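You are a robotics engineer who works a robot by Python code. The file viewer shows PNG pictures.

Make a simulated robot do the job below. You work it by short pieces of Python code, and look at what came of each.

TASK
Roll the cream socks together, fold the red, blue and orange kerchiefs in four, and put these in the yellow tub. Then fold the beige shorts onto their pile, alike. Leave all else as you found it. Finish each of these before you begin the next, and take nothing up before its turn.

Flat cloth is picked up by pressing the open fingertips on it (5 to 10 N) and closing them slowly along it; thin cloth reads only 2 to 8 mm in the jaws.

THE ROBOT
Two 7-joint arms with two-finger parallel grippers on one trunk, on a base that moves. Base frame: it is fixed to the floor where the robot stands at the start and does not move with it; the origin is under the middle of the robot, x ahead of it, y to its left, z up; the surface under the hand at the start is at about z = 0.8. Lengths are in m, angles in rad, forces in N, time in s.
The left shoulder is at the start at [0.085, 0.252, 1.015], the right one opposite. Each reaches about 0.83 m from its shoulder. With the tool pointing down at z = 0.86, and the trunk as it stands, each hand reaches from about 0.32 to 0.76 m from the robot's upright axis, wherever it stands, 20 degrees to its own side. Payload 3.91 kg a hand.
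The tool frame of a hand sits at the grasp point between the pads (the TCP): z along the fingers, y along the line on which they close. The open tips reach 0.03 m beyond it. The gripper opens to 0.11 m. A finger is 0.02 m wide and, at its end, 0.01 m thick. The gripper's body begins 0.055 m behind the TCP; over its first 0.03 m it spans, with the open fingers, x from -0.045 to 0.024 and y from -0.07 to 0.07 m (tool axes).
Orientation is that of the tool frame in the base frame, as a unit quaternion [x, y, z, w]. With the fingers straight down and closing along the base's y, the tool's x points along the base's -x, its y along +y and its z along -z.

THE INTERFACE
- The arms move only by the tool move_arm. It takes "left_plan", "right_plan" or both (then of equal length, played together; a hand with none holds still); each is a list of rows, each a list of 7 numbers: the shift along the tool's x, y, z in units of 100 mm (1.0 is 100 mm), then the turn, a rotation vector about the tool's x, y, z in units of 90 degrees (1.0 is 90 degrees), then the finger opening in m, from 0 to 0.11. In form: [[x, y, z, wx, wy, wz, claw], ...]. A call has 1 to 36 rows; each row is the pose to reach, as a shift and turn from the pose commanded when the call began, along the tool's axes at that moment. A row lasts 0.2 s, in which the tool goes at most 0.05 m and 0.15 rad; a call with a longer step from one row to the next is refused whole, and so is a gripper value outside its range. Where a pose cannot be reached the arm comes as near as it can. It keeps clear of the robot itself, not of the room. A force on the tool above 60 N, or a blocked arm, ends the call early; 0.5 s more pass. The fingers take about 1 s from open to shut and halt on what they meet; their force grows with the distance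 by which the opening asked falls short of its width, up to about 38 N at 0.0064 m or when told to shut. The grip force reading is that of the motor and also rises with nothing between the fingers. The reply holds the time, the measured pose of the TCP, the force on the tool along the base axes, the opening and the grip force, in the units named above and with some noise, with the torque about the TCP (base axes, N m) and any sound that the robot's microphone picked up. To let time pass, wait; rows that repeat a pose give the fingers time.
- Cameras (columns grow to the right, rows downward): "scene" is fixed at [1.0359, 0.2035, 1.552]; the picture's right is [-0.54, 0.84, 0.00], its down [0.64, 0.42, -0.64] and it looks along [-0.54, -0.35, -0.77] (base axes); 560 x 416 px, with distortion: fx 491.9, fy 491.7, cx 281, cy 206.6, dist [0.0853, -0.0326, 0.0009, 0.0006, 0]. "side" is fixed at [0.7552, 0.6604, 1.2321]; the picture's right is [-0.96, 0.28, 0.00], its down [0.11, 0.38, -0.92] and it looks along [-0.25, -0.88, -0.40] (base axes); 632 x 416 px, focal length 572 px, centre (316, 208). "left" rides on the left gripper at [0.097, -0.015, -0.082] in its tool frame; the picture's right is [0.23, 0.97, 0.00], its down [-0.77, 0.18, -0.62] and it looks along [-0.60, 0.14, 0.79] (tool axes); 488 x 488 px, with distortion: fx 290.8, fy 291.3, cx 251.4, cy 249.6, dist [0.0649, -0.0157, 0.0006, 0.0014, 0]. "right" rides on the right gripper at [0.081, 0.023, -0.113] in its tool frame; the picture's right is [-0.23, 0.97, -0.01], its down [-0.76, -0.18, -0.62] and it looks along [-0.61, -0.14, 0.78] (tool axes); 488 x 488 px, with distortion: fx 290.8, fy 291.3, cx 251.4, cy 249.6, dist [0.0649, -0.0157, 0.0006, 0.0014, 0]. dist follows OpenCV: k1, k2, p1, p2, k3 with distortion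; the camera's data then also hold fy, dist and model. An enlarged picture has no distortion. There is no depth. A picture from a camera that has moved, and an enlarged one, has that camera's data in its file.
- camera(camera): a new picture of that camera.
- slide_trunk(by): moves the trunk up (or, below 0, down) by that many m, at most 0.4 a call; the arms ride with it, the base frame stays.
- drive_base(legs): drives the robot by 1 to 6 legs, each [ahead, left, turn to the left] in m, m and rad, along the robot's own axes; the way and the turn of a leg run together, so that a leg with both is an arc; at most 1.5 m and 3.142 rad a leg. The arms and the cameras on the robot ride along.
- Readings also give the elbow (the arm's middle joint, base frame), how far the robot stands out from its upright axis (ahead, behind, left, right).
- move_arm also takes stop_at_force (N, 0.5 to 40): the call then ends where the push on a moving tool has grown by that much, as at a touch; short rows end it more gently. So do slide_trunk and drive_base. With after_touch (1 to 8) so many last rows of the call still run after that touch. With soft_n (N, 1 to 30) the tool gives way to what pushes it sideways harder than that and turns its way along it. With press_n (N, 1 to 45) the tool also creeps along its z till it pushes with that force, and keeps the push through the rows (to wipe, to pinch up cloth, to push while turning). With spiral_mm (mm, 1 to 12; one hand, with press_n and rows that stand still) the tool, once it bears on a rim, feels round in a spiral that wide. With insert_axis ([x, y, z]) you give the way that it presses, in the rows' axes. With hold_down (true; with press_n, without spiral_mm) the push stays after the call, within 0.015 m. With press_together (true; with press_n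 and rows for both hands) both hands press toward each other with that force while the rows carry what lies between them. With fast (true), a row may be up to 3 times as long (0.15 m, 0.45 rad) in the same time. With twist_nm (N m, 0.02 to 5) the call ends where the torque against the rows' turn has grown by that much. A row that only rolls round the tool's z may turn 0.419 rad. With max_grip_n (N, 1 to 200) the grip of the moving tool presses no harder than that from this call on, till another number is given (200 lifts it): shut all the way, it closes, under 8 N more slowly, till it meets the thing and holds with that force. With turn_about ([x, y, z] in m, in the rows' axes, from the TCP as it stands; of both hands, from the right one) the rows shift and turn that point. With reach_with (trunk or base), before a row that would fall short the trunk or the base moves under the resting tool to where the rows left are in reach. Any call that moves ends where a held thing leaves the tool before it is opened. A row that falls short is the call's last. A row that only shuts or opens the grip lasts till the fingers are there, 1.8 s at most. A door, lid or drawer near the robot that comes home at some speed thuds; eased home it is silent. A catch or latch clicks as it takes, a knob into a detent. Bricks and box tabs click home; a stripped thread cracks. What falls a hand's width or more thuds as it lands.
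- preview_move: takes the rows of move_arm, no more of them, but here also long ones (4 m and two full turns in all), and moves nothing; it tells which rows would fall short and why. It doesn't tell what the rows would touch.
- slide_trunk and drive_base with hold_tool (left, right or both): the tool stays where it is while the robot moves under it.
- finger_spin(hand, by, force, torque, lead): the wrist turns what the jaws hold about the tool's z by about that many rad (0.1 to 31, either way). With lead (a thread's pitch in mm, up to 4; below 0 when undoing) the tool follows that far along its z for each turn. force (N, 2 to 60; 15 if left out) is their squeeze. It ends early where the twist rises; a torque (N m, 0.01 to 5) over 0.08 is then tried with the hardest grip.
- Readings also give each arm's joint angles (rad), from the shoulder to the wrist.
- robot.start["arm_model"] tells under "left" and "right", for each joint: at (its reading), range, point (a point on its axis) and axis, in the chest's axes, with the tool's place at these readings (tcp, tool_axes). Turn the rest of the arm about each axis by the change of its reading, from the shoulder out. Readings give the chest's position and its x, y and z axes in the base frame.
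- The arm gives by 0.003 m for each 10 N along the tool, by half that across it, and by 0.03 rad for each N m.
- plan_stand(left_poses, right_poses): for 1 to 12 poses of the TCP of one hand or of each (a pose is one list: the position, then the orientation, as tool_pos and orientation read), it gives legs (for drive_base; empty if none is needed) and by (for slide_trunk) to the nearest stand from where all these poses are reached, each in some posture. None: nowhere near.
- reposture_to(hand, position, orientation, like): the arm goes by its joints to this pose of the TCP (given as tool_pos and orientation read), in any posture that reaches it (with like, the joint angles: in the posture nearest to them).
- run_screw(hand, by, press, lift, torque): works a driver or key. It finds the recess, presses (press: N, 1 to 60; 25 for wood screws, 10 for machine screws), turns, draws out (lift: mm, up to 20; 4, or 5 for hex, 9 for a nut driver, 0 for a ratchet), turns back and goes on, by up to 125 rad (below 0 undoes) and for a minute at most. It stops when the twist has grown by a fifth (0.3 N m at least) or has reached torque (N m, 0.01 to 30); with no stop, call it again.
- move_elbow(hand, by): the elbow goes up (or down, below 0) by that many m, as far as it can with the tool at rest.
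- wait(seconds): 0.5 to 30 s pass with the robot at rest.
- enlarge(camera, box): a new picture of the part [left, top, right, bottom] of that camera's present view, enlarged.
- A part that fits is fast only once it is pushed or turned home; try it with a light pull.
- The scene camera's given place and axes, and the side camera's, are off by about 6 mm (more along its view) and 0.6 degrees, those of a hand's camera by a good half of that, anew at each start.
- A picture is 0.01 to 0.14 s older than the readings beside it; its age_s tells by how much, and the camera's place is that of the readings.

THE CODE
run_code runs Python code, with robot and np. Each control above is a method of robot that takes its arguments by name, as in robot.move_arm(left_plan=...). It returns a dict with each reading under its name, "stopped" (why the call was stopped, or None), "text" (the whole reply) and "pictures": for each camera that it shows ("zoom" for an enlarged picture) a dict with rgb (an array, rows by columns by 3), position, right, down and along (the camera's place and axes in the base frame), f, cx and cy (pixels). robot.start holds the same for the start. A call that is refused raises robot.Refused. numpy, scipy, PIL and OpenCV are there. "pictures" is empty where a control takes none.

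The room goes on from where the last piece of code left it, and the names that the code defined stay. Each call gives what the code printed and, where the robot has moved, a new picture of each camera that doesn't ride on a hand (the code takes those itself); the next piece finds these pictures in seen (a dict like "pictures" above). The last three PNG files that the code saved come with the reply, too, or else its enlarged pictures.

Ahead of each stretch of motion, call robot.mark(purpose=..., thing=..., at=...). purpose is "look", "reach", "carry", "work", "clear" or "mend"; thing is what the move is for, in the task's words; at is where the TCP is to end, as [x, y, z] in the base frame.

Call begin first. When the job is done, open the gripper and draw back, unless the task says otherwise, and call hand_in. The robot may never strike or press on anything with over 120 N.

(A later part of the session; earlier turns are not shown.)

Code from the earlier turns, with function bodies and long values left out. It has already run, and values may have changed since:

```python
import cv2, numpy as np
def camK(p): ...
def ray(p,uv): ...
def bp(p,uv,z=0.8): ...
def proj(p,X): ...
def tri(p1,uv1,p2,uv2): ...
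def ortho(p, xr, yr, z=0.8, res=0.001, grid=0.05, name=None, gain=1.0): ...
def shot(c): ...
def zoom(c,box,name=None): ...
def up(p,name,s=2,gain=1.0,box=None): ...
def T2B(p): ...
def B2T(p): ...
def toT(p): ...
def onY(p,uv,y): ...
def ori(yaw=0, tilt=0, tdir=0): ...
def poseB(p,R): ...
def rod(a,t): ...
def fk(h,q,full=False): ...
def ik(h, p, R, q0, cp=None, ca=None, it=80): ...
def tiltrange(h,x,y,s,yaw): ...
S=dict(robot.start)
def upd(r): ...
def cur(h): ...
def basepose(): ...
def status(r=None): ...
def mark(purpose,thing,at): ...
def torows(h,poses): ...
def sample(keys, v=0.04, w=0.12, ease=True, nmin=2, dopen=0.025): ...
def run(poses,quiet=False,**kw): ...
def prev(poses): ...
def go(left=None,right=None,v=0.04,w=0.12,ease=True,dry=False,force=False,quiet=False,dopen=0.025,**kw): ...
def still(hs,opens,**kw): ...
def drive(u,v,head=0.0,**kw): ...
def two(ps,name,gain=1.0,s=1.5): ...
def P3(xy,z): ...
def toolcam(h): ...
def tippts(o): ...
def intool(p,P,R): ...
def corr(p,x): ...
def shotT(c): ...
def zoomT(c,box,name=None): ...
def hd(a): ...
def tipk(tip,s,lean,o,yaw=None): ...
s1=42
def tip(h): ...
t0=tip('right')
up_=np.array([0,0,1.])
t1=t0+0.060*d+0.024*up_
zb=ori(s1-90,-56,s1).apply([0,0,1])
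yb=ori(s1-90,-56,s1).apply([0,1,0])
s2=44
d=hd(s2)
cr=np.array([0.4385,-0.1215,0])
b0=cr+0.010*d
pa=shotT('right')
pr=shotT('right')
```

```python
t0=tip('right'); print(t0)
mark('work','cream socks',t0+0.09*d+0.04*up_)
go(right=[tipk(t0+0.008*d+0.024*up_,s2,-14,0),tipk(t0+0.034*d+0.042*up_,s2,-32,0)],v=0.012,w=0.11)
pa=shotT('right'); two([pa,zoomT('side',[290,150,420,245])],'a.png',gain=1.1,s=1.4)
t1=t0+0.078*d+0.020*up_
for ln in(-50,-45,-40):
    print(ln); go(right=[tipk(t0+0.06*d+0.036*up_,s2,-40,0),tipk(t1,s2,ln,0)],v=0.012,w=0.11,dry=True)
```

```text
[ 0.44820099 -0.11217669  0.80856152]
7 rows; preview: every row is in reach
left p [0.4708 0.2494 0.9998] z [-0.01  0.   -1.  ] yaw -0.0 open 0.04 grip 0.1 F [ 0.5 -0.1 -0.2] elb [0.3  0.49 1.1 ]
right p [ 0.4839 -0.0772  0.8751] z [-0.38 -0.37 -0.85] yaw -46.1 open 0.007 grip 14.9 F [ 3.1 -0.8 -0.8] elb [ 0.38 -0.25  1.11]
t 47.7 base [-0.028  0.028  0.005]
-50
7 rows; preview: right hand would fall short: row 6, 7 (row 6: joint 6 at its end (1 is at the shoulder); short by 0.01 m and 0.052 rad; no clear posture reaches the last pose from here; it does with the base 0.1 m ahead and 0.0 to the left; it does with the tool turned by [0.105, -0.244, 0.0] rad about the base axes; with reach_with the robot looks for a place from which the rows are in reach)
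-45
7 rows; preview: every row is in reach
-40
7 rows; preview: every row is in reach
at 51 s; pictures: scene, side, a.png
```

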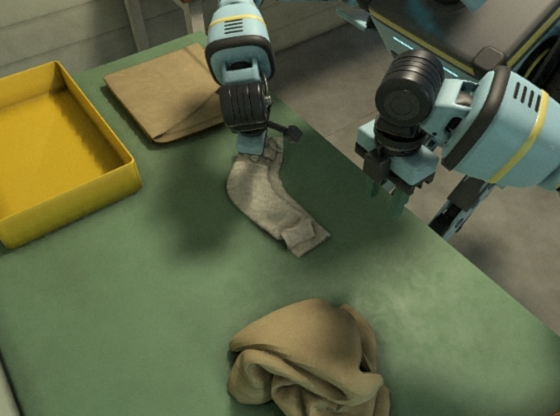

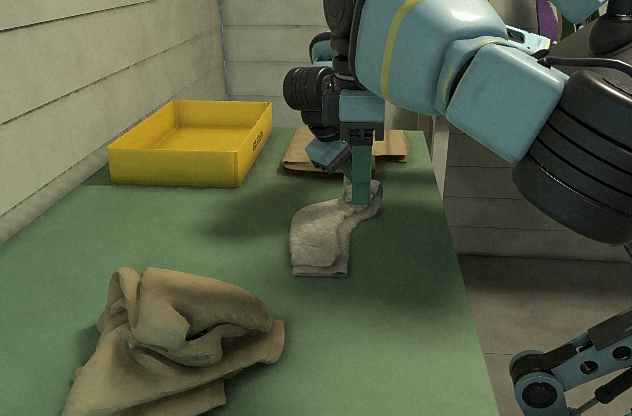

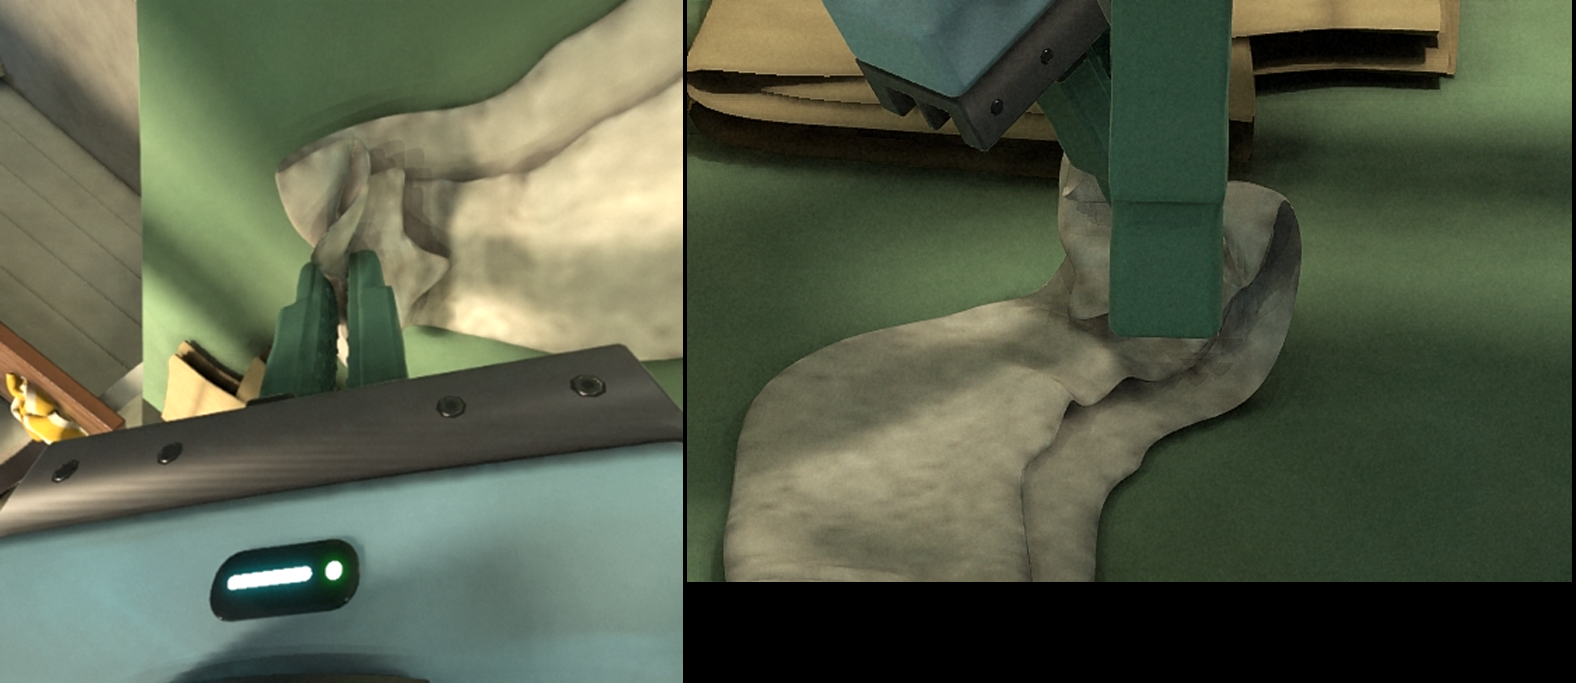

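```python
t1=t0+0.082*d+0.018*up_; Rb=ori(s2-90,-42,s2); zb=Rb.apply([0,0,1]); yb=Rb.apply([0,1,0])
go(right=[tipk(t0+0.062*d+0.036*up_,s2,-39,0),tipk(t1,s2,-43,0)],v=0.012,w=0.11,quiet=True)
pa=shotT('right')
mark('clear','cream socks',t1+0.08*up_)
go(right=[tipk(t1-0.003*yb,s2,-40,0.022),tipk(t1-0.003*yb-0.026*zb,s2,-30,0.024),tipk(t1+0.0*d+0.050*up_,s2,-12,0.03),tipk(t1-0.03*d+0.045*up_,s2,0,0.04)],v=[0.004,0.012,0.025,0.025],dopen=0.01)
pr=shotT('right'); two([pa,pr],'a.png',gain=1.1,s=1.4); zoomT('side',[280,160,410,250],'c.png')
ortho(pr,(0.42,0.64),(-0.16,0.06),z=0.81,res=0.0003,grid=0.02,name='b.png')
```

```text
7 rows; preview: every row is in reach
11 rows; preview: every row is in reach
left p [0.4708 0.2495 0.9998] z [-0.01  0.   -1.  ] yaw -0.0 open 0.04 grip 0.1 F [ 0.6  0.1 -0.2] elb [0.3  0.49 1.1 ]
right p [ 0.4856 -0.0763  0.9012] z [-0.  0. -1.] yaw -45.9 open 0.0405 grip 0.1 F [ 2.8 -0.1 -1.5] elb [ 0.34 -0.34  1.15]
t 56.2 base [-0.028  0.028  0.005]
at 56 s; pictures: scene, side, a.png, c.png, b.png
```

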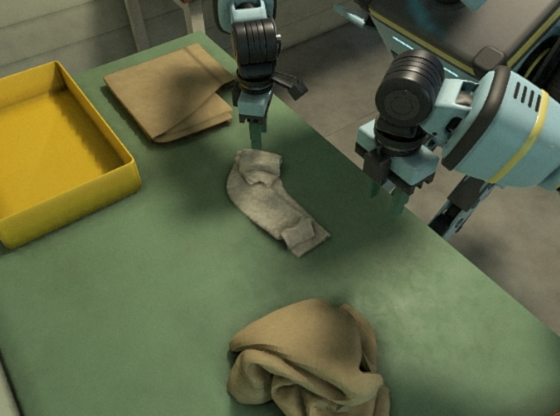

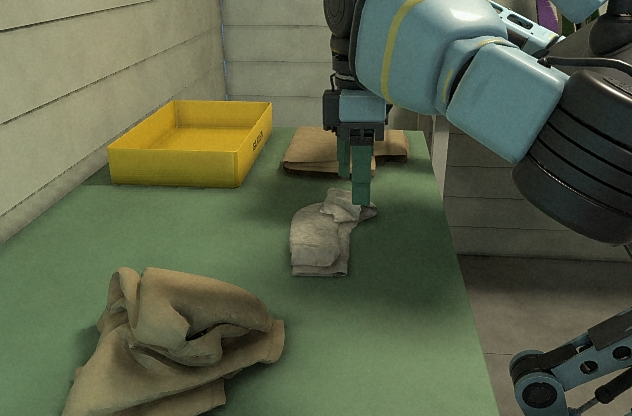

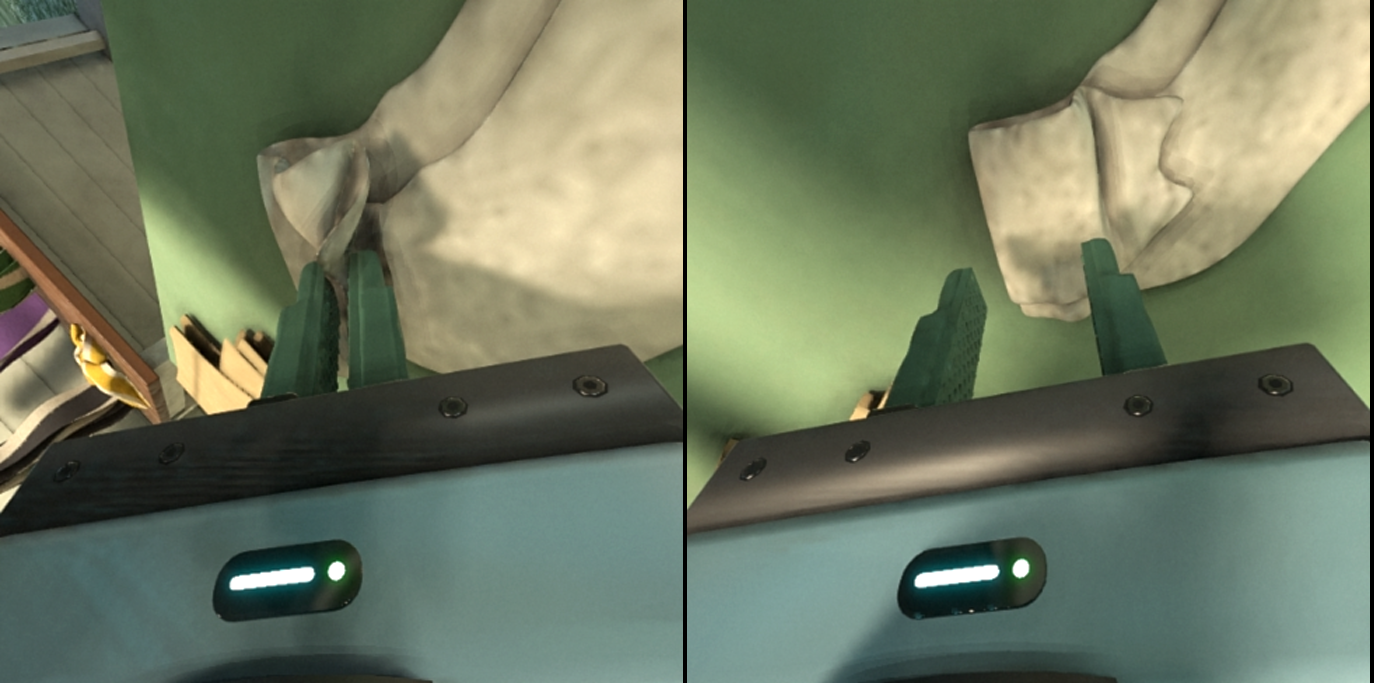

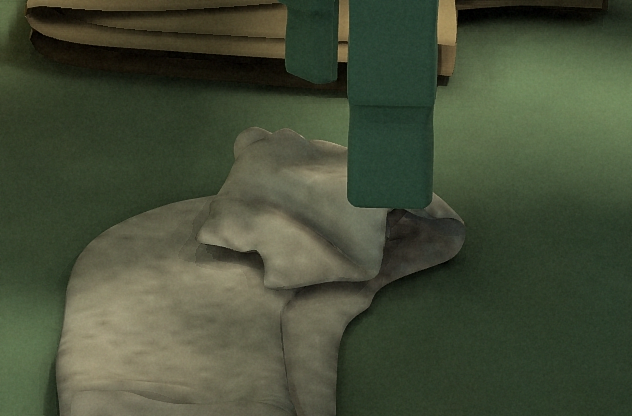

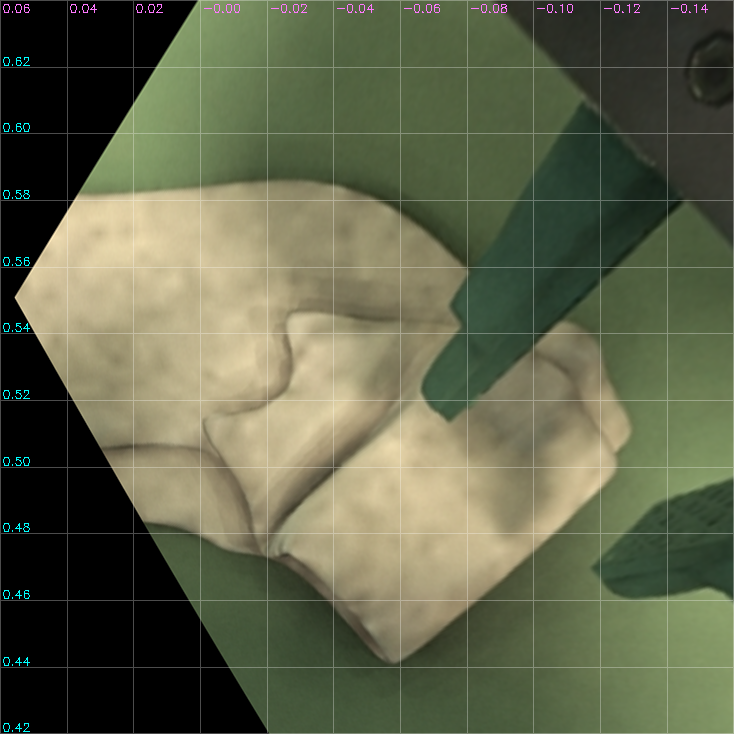

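```python
s3=45; d=hd(s3); cr=np.array([0.4750,-0.0935,0]); b0=cr+0.013*d
mark('reach','cream socks',P3(b0,0.838))
go(right=[tipk(P3(b0-0.005*d,0.835),s3,12,0.04),tipk(P3(b0,0.8082),s3,15,0.04)],v=[0.02,0.012],quiet=True)
pa=shotT('right'); print(S['right_ft_force'])
go(right=[tipk(P3(b0+0.002*d,0.808),s3,6,0.02),tipk(P3(b0+0.003*d,0.810),s3,-4,0.0)],dopen=0.006,ease=False)
pb=shotT('right')
t0=tip('right'); t1=np.array([0.521,0.014,0.833])
def flipkeys(ln): return [tipk(t0+0.008*hd(55)+0.024*up_,50,-12,0),tipk(P3((t0+t1)/2-0.008*hd(68),0.862),68,-26,0),tipk(P3(t1-0.02*hd(72),0.852),83,ln+5,0),tipk(t1,90,ln,0)]
for ln in(-50,-45,-40,-35):
    print(ln); go(right=flipkeys(ln),v=0.013,w=0.12,dry=True)
two([pa,pb],'a.png',gain=1.1,s=1.4)
```

```text
6 rows; preview: every row is in reach
[2.1, -0.5, -1.2]
7 rows; preview: every row is in reach
left p [0.4709 0.2496 0.9996] z [-0.01  0.   -1.  ] yaw -0.0 open 0.04 grip 0.0 F [0.4 0.1 0. ] elb [0.3  0.49 1.1 ]
right p [ 0.4881 -0.0804  0.8405] z [-0.05 -0.05 -1.  ] yaw -45.0 open 0.0065 grip 8.1 F [ 3.1 -0.2  0.6] elb [ 0.36 -0.33  1.12]
t 59.3 base [-0.028  0.028  0.005]
-50
14 rows; preview: right hand would fall short: row 10, 11, 12, 13, 14 (row 10: the arm would meet the robot's body; short by 0.013 m and 0.105 rad; no clear posture reaches the last pose from here; it does with the base 0.071 m ahead and 0.071 to the left; it does with the tool turned by [0.244, -0.087, 0.0] rad about the base axes; with reach_with the robot looks for a place from which the rows are in reach)
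-45
14 rows; preview: right hand would fall short: row 10, 11, 12, 13, 14 (row 10: the arm would meet the robot's body; short by 0.006 m and 0.052 rad; no clear posture reaches the last pose from here; it does with the base 0.071 m ahead and 0.071 to the left; it does with the tool turned by [0.244, -0.087, 0.0] rad about the base axes; with reach_with the robot looks for a place from which the rows are in reach)
-40
14 rows; preview: right hand would fall short: row 11, 13, 14 (row 11: the arm would meet the robot's body; short by 0.006 m and 0.035 rad; no clear posture reaches the last pose from here; it does with the base 0.1 m ahead and 0.0 to the left; it does with the tool turned by [0.244, -0.087, 0.0] rad about the base axes; with reach_with the robot looks for a place from which the rows are in reach)
-35
13 rows; preview: every row is in reach
at 59 s; pictures: scene, side, a.png
```

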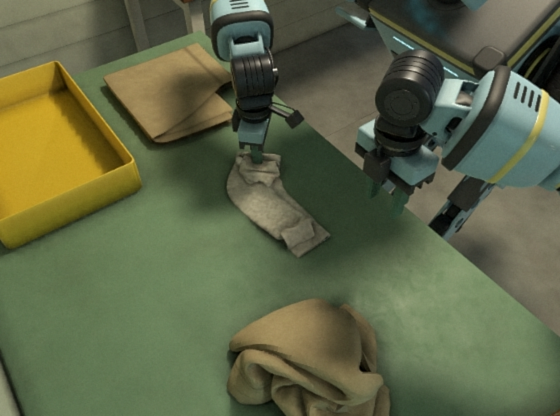

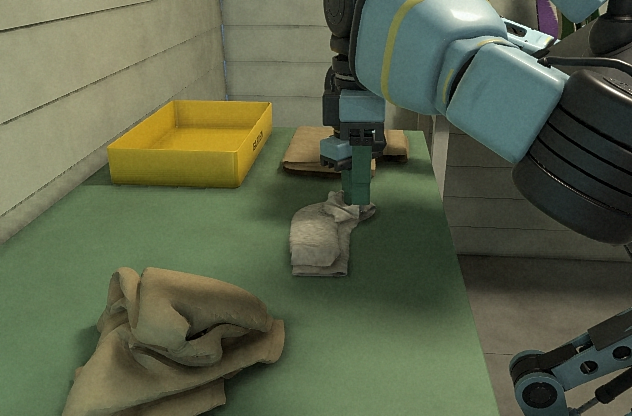

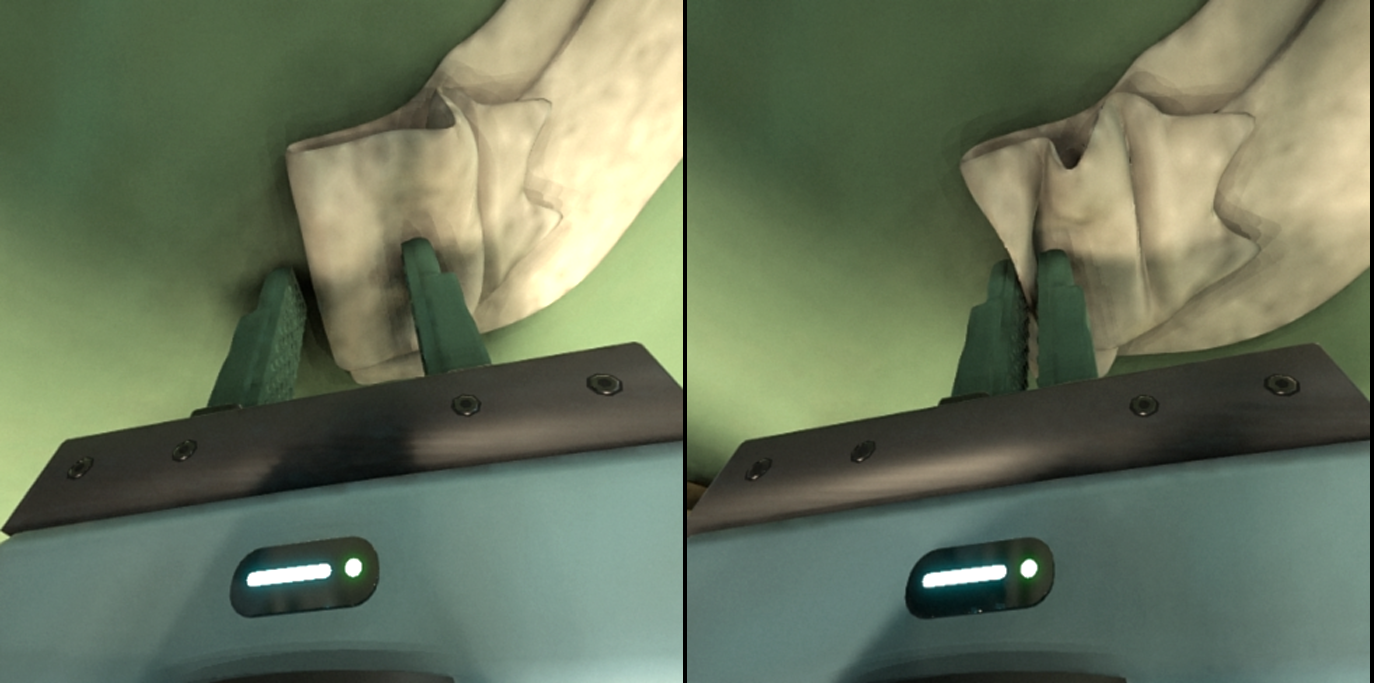

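```python
mark('work','cream socks',t1+0.03*up_)
t1=np.array([0.520,0.010,0.832])
go(right=[tipk(t0+0.008*hd(55)+0.023*up_,50,-12,0),tipk(P3((t0+t1)/2-0.006*hd(68),0.857),68,-24,0),tipk(P3(t1-0.02*hd(72),0.849),83,-31,0),tipk(t1,90,-35,0)],v=0.012,w=0.11)
pa=shotT('right'); two([pa,shotT('left')],'a.png',gain=1.1,s=1.4); zoomT('scene',[200,110,340,260],'b.png')
```

```text
14 rows; preview: every row is in reach
left p [0.4709 0.2494 0.9996] z [-0.01  0.   -1.  ] yaw -0.0 open 0.04 grip 0.0 F [ 0.1 -0.2 -0.2] elb [0.3  0.49 1.1 ]
right p [0.5207 0.0272 0.8563] z [-0.   -0.58 -0.82] yaw 0.1 open 0.0065 grip 7.3 F [ 0.3 -0.5  0.4] elb [ 0.38 -0.13  1.07]
t 62.9 base [-0.028  0.028  0.005]
at 63 s; pictures: scene, side, a.png, b.png
```

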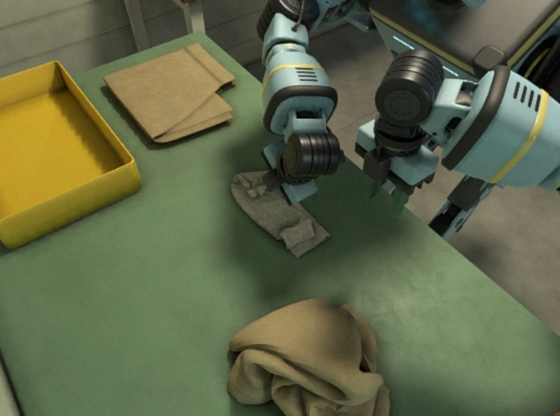

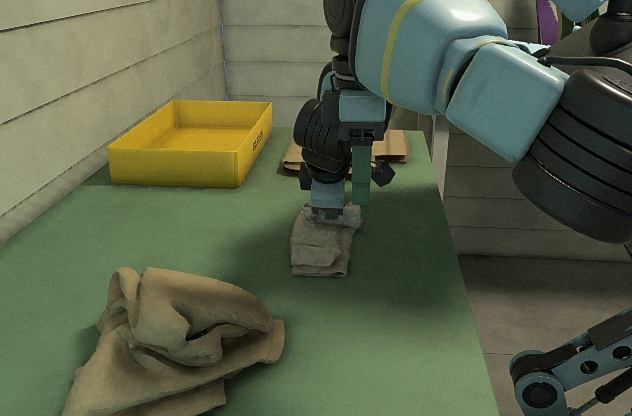

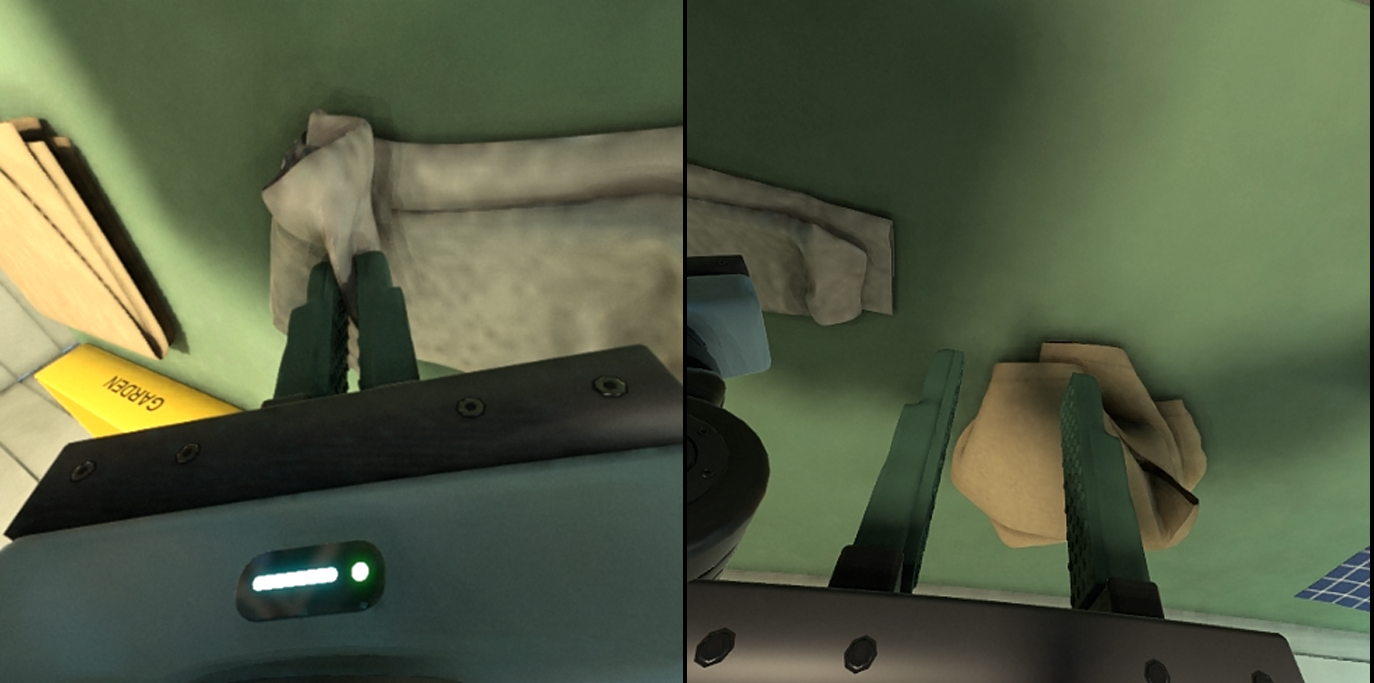

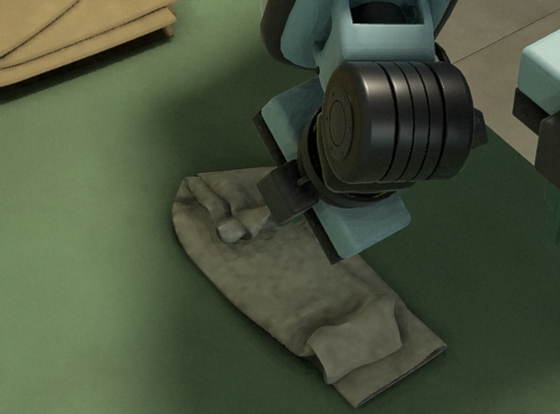

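```python
t1=np.array([0.530,0.020,0.828]); Rb=ori(0,-31,90); zb=Rb.apply([0,0,1]); yb=Rb.apply([0,1,0])
go(right=[tipk(t1,90,-31,0)],v=0.008,quiet=True)
mark('clear','cream socks',(0.45,-0.22,0.98))
go(right=[tipk(t1-0.003*yb,90,-29,0.022),tipk(t1-0.003*yb-0.028*zb,90,-20,0.026),tipk(t1+np.array([-0.01,-0.02,0.075]),90,-5,0.03),((0.46,-0.20,0.98),ori(0),0.04)],v=[0.004,0.012,0.03,0.045],dopen=0.01)
mark('reach','cream socks',(0.53,-0.02,0.84))
go(left=[((0.535,0.01,0.93),ori(0),0.045)],v=0.045)
pl=shotT('left'); up(pl,'a.png',gain=1.1); zoomT('side',[270,160,400,290],'c.png')
ortho(pl,(0.42,0.64),(-0.10,0.12),z=0.812,res=0.0003,grid=0.02,name='b.png',gain=1.1)
```

```text
4 rows; preview: every row is in reach
14 rows; preview: every row is in reach
left p [0.4708 0.2495 0.9999] z [-0.01  0.   -1.  ] yaw -0.0 open 0.04 grip 0.1 F [ 0.5 -0.4 -0.1] elb [0.3  0.49 1.1 ]
right p [ 0.4615 -0.2012  0.9786] z [-0.    0.01 -1.  ] yaw 0.5 open 0.0393 grip 0.1 F [0.2 0.3 0.1] elb [ 0.29 -0.45  1.11]
t 67.4 base [-0.028  0.028  0.005]
8 rows; preview: every row is in reach
left p [0.5354 0.0096 0.9303] z [-0.  0. -1.] yaw -0.0 open 0.045 grip 0.0 F [ 0.7 -0.4  0. ] elb [0.39 0.28 1.09]
right p [ 0.4617 -0.2007  0.9785] z [-0.    0.01 -1.  ] yaw 0.5 open 0.0393 grip 0.0 F [0.3 0.3 0. ] elb [ 0.29 -0.45  1.11]
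t 69.5 base [-0.028  0.028  0.005]
at 70 s; pictures: scene, side, a.png, c.png, b.png
```

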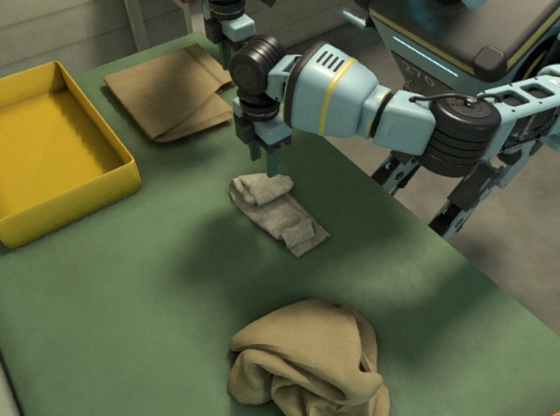

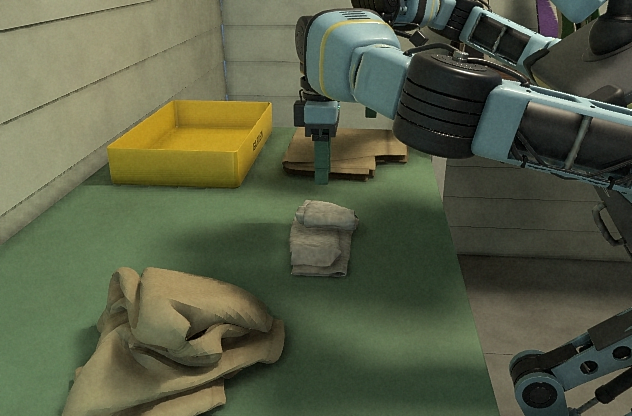

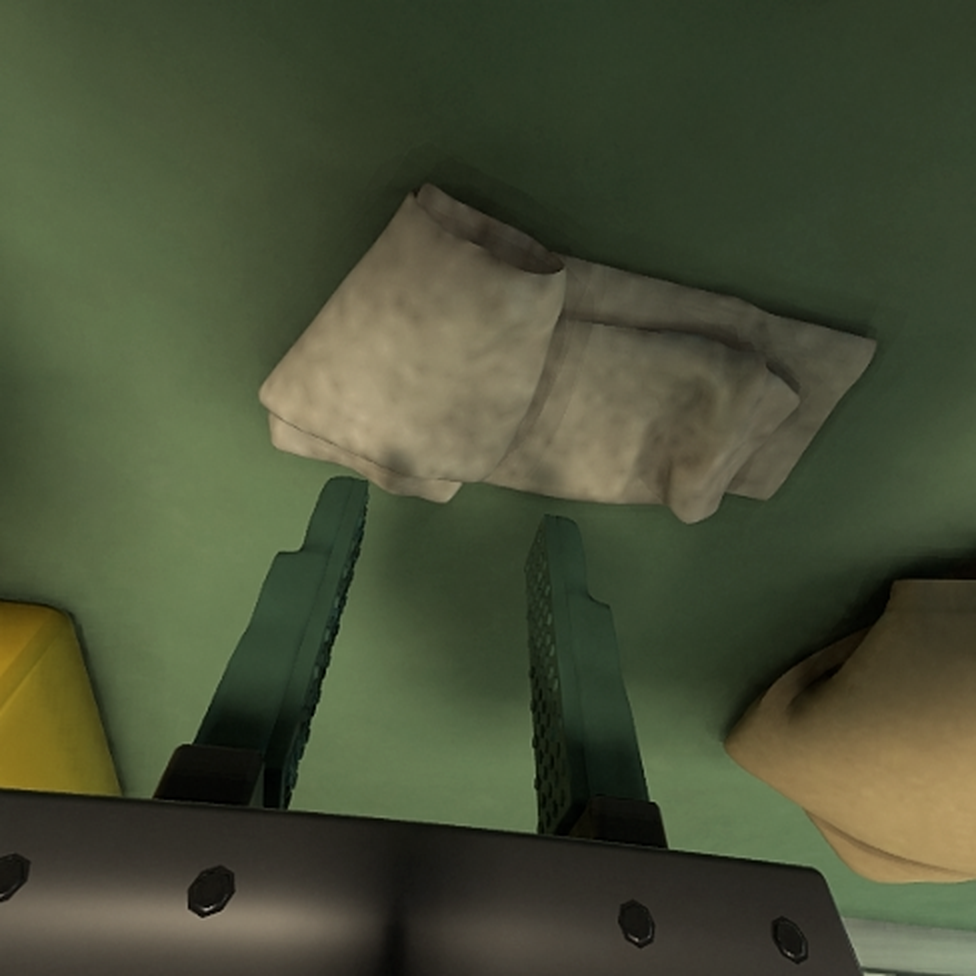

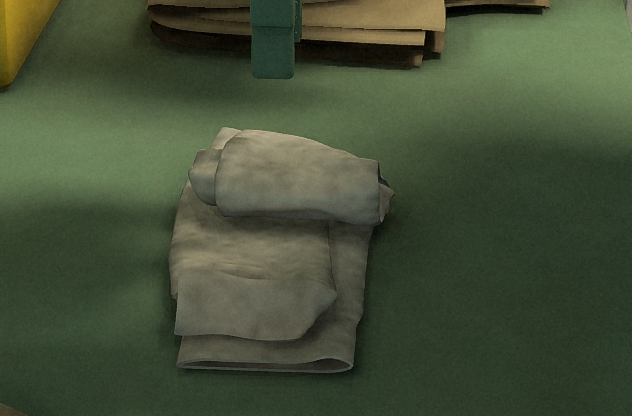

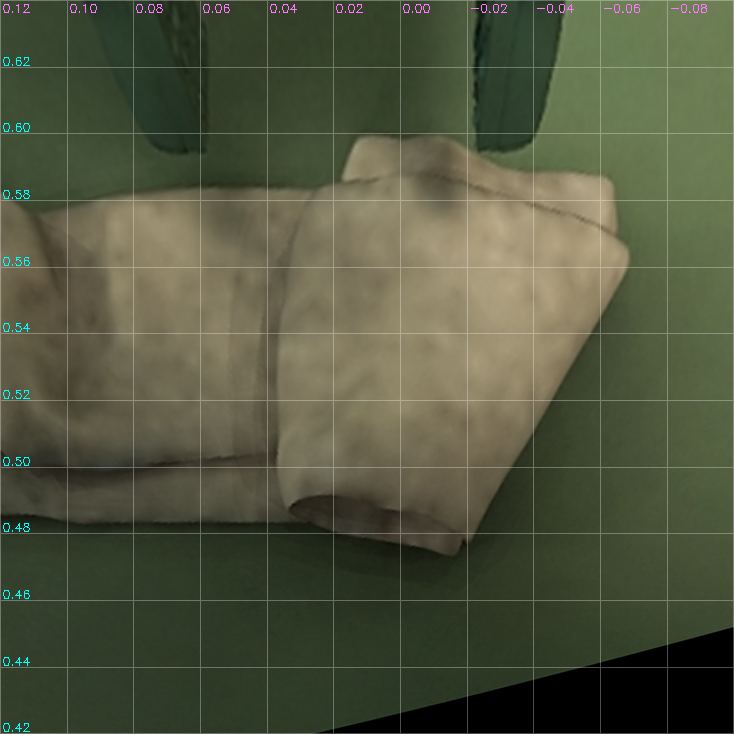

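```python
d=hd(90); b0=np.array([0.530,-0.030,0])
go(left=[tipk(P3(b0-0.004*d,0.845),90,11,0.048),tipk(P3(b0,0.8125),90,14,0.048)],v=[0.025,0.012],quiet=True)
pa=shotT('left'); print(S['left_ft_force'])
go(left=[tipk(P3(b0+0.004*d,0.812),90,6,0.024),tipk(P3(b0+0.007*d,0.814),90,-4,0.0)],dopen=0.006,ease=False)
pb=shotT('left'); two([pa,pb],'a.png',gain=1.1,s=1.4)
```

```text
8 rows; preview: every row is in reach
[0.1, -0.8, 2.3]
8 rows; preview: every row is in reach
left p [ 0.53   -0.0212  0.8476] z [ 0.01 -0.07 -1.  ] yaw -0.3 open 0.0067 grip 14.0 F [ 1.5 -1.3  8.1] elb [0.39 0.27 1.04]
right p [ 0.4613 -0.2008  0.9786] z [-0.    0.01 -1.  ] yaw 0.5 open 0.0393 grip 0.0 F [0.1 0.3 0.1] elb [ 0.29 -0.45  1.11]
t 73.5 base [-0.028  0.028  0.005]
at 74 s; pictures: scene, side, a.png
```

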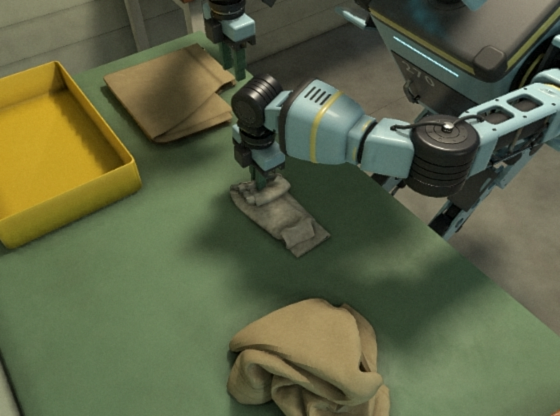

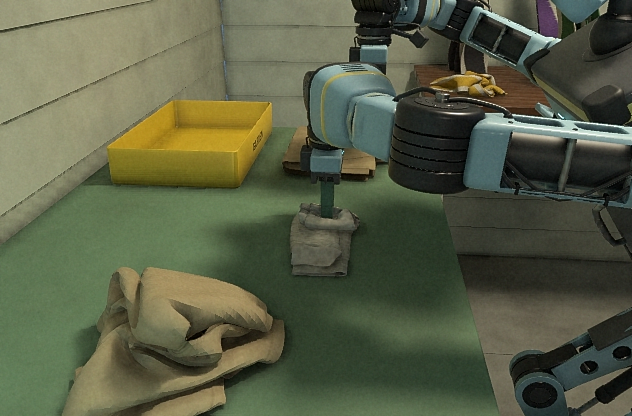

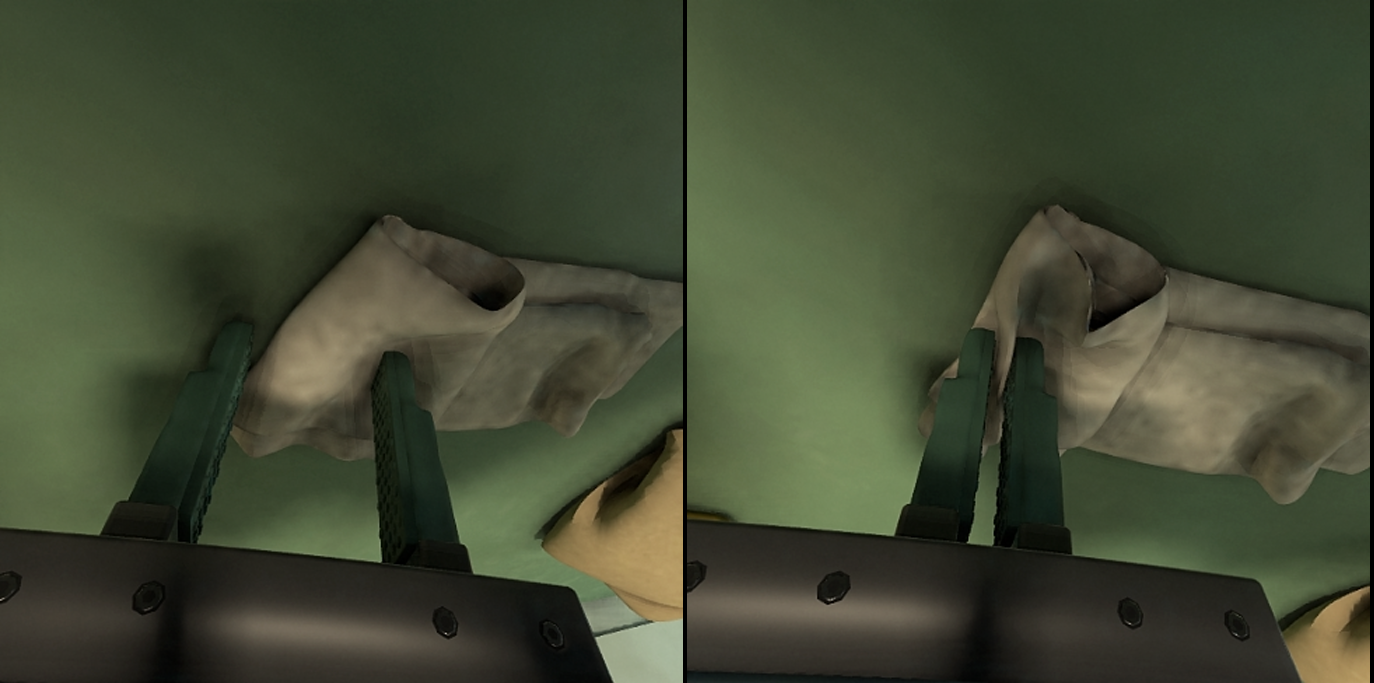

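```python
t0=tip('left'); t1=np.array([0.529,0.085,0.842]); print(t0)
mark('work','cream socks',t1+0.03*up_)
go(left=[tipk(t0+0.006*d+0.022*up_,90,-15,0),tipk((0.53,0.025,0.868),90,-32,0),tipk((0.53,0.062,0.862),90,-43,0),tipk(t1,90,-48,0)],v=0.012,w=0.11)
pa=shotT('left'); two([pa,zoomT('scene',[220,150,340,265])],'a.png',gain=1.2,s=1.4)
```

```text
[ 0.53022475 -0.023213    0.81766954]
15 rows; preview: every row is in reach
left p [0.5288 0.1076 0.8569] z [-0.   -0.74 -0.67] yaw 0.7 open 0.0063 grip 12.5 F [ 0.6 -0.3  0.4] elb [0.32 0.48 0.95]
right p [ 0.4616 -0.2011  0.9784] z [-0.    0.01 -1.  ] yaw 0.5 open 0.0393 grip 0.1 F [ 0.   0.2 -0.1] elb [ 0.29 -0.45  1.11]
t 76.8 base [-0.028  0.028  0.005]
at 77 s; pictures: scene, side, a.png
```

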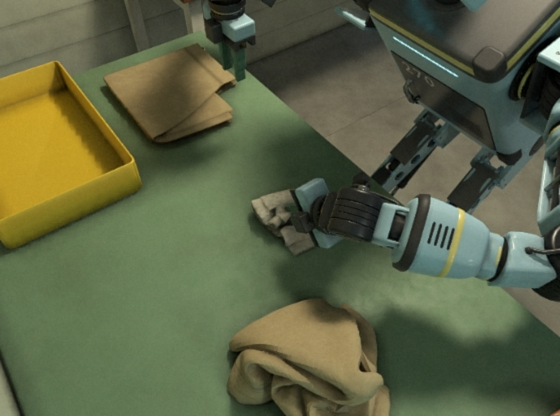

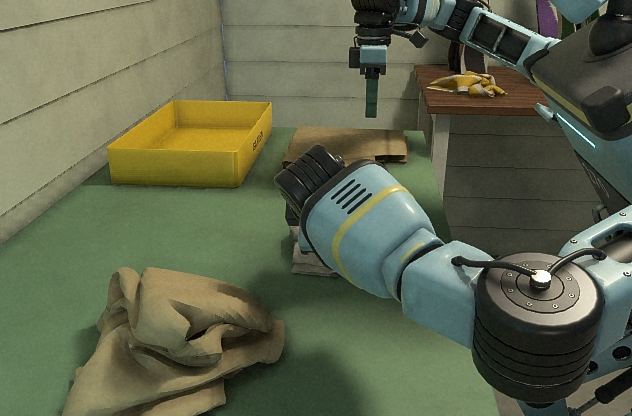

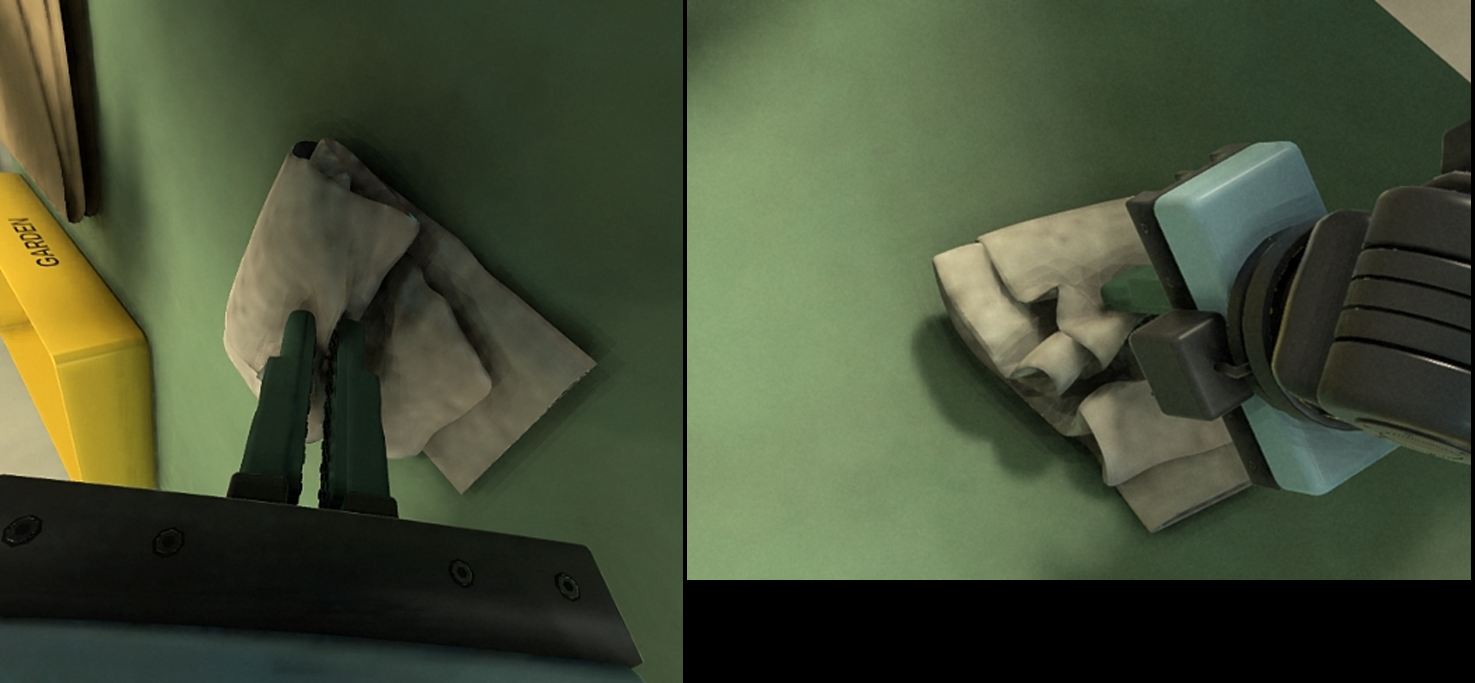

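```python
t1=np.array([0.528,0.090,0.833]); Rb=ori(0,-46,90); zb=Rb.apply([0,0,1]); yb=Rb.apply([0,1,0])
go(left=[tipk(t1,90,-46,0)],v=0.008,quiet=True)
mark('clear','cream socks',(0.53,0.06,0.925))
go(left=[tipk(t1-0.003*yb,90,-44,0.022),tipk(t1-0.003*yb-0.028*zb,90,-34,0.026),tipk(t1+np.array([0,0.0,0.062]),90,-12,0.035),tipk((0.532,0.055,0.892),90,0,0.048)],v=[0.004,0.012,0.025,0.025],dopen=0.01)
pl=shotT('left'); up(pl,'a.png',gain=1.1); zoomT('side',[270,190,380,290],'c.png')
ortho(pl,(0.42,0.64),(-0.02,0.20),z=0.816,res=0.0003,grid=0.02,name='b.png',gain=1.1)
```

```text
3 rows; preview: every row is in reach
11 rows; preview: every row is in reach
left p [0.5314 0.0549 0.922 ] z [ 0.01  0.01 -1.  ] yaw -0.0 open 0.0485 grip 0.0 F [ 0.2 -0.   0. ] elb [0.38 0.32 1.08]
right p [ 0.4616 -0.2009  0.9785] z [-0.    0.01 -1.  ] yaw 0.5 open 0.0393 grip 0.0 F [0.2 0.3 0. ] elb [ 0.29 -0.45  1.11]
t 80.4 base [-0.028  0.028  0.005]
at 80 s; pictures: scene, side, a.png, c.png, b.png
```

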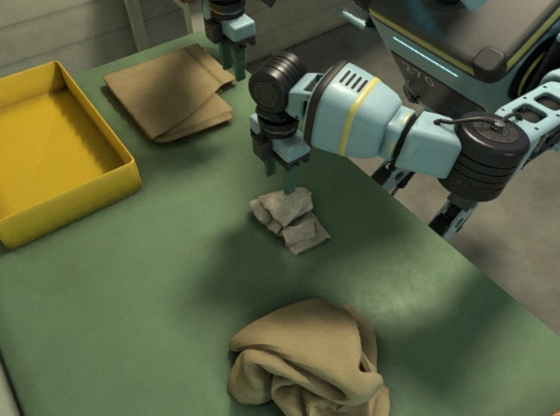

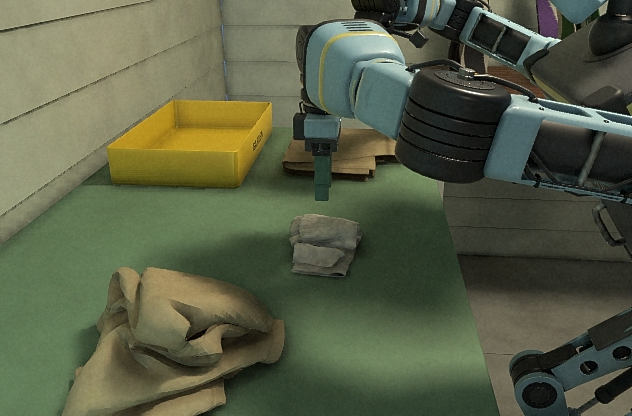

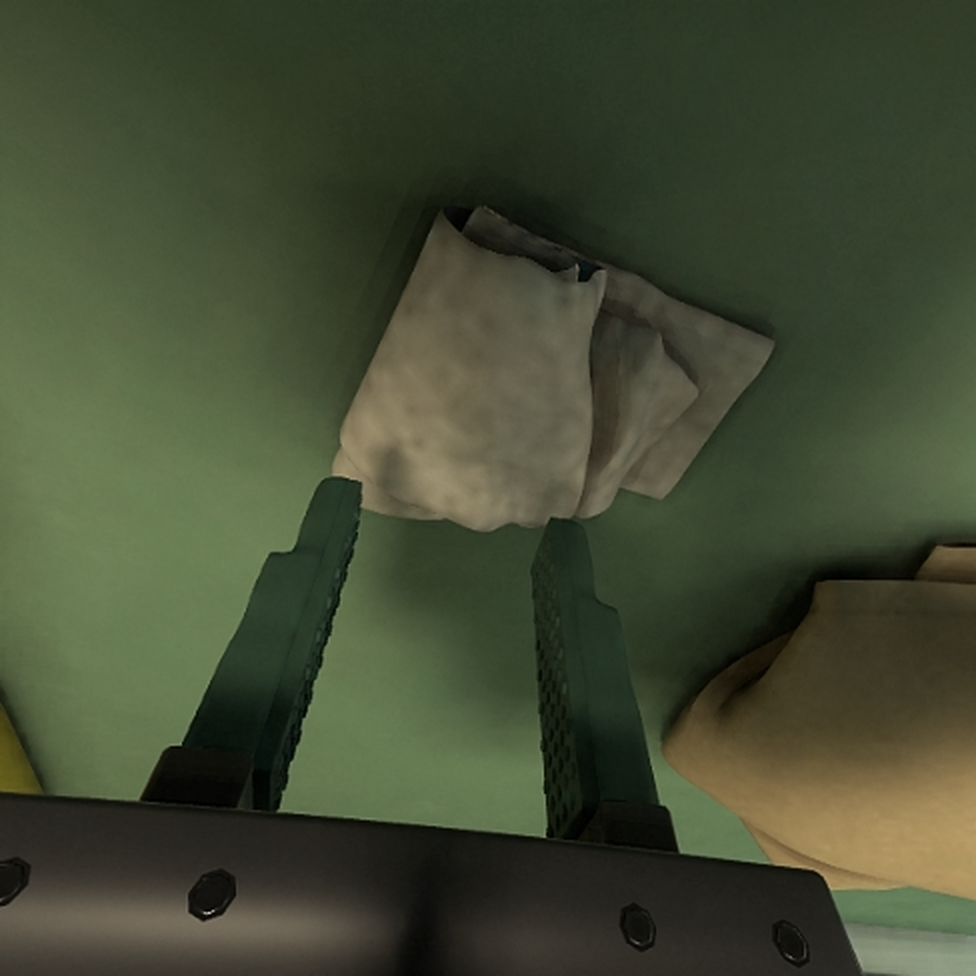

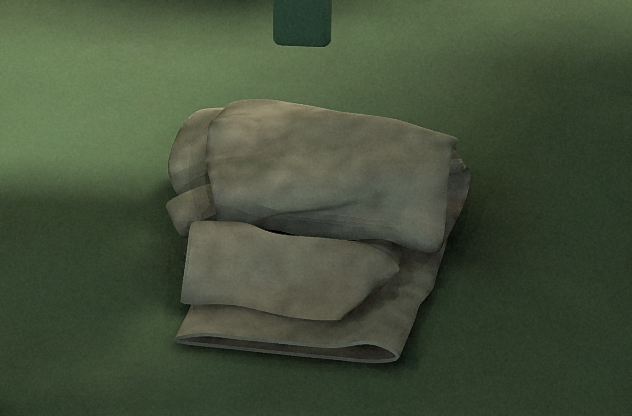

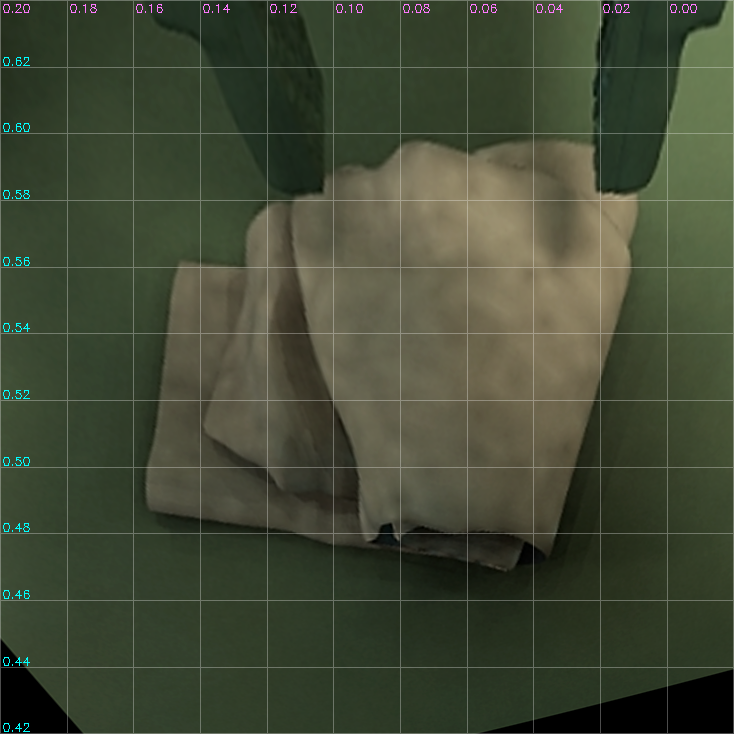

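```python
b0=np.array([0.530,0.038,0])
mark('reach','cream socks',P3(b0,0.845))
go(left=[tipk(P3(b0-0.005*d,0.85),90,13,0.05),tipk(P3(b0,0.8145),90,18,0.05)],v=[0.025,0.012],quiet=True)
pa=shotT('left'); print(S['left_ft_force'])
go(left=[tipk(P3(b0+0.005*d,0.8135),90,12,0.026),tipk(P3(b0+0.009*d,0.817),90,2,0.0)],dopen=0.006,ease=False)
pb=shotT('left'); two([pa,pb],'a.png',gain=1.1,s=1.4)
```

```text
7 rows; preview: every row is in reach
[-0.2, -1.0, 3.6]
9 rows; preview: every row is in reach
left p [0.5305 0.0459 0.8502] z [ 0.    0.04 -1.  ] yaw 0.3 open 0.0085 grip 21.5 F [0.9 0.2 9.8] elb [0.39 0.31 1.05]
right p [ 0.4611 -0.2011  0.9786] z [-0.    0.01 -1.  ] yaw 0.5 open 0.0393 grip 0.1 F [ 0.   0.  -0.3] elb [ 0.29 -0.45  1.11]
t 84.4 base [-0.028  0.028  0.005]
at 84 s; pictures: scene, side, a.png
```

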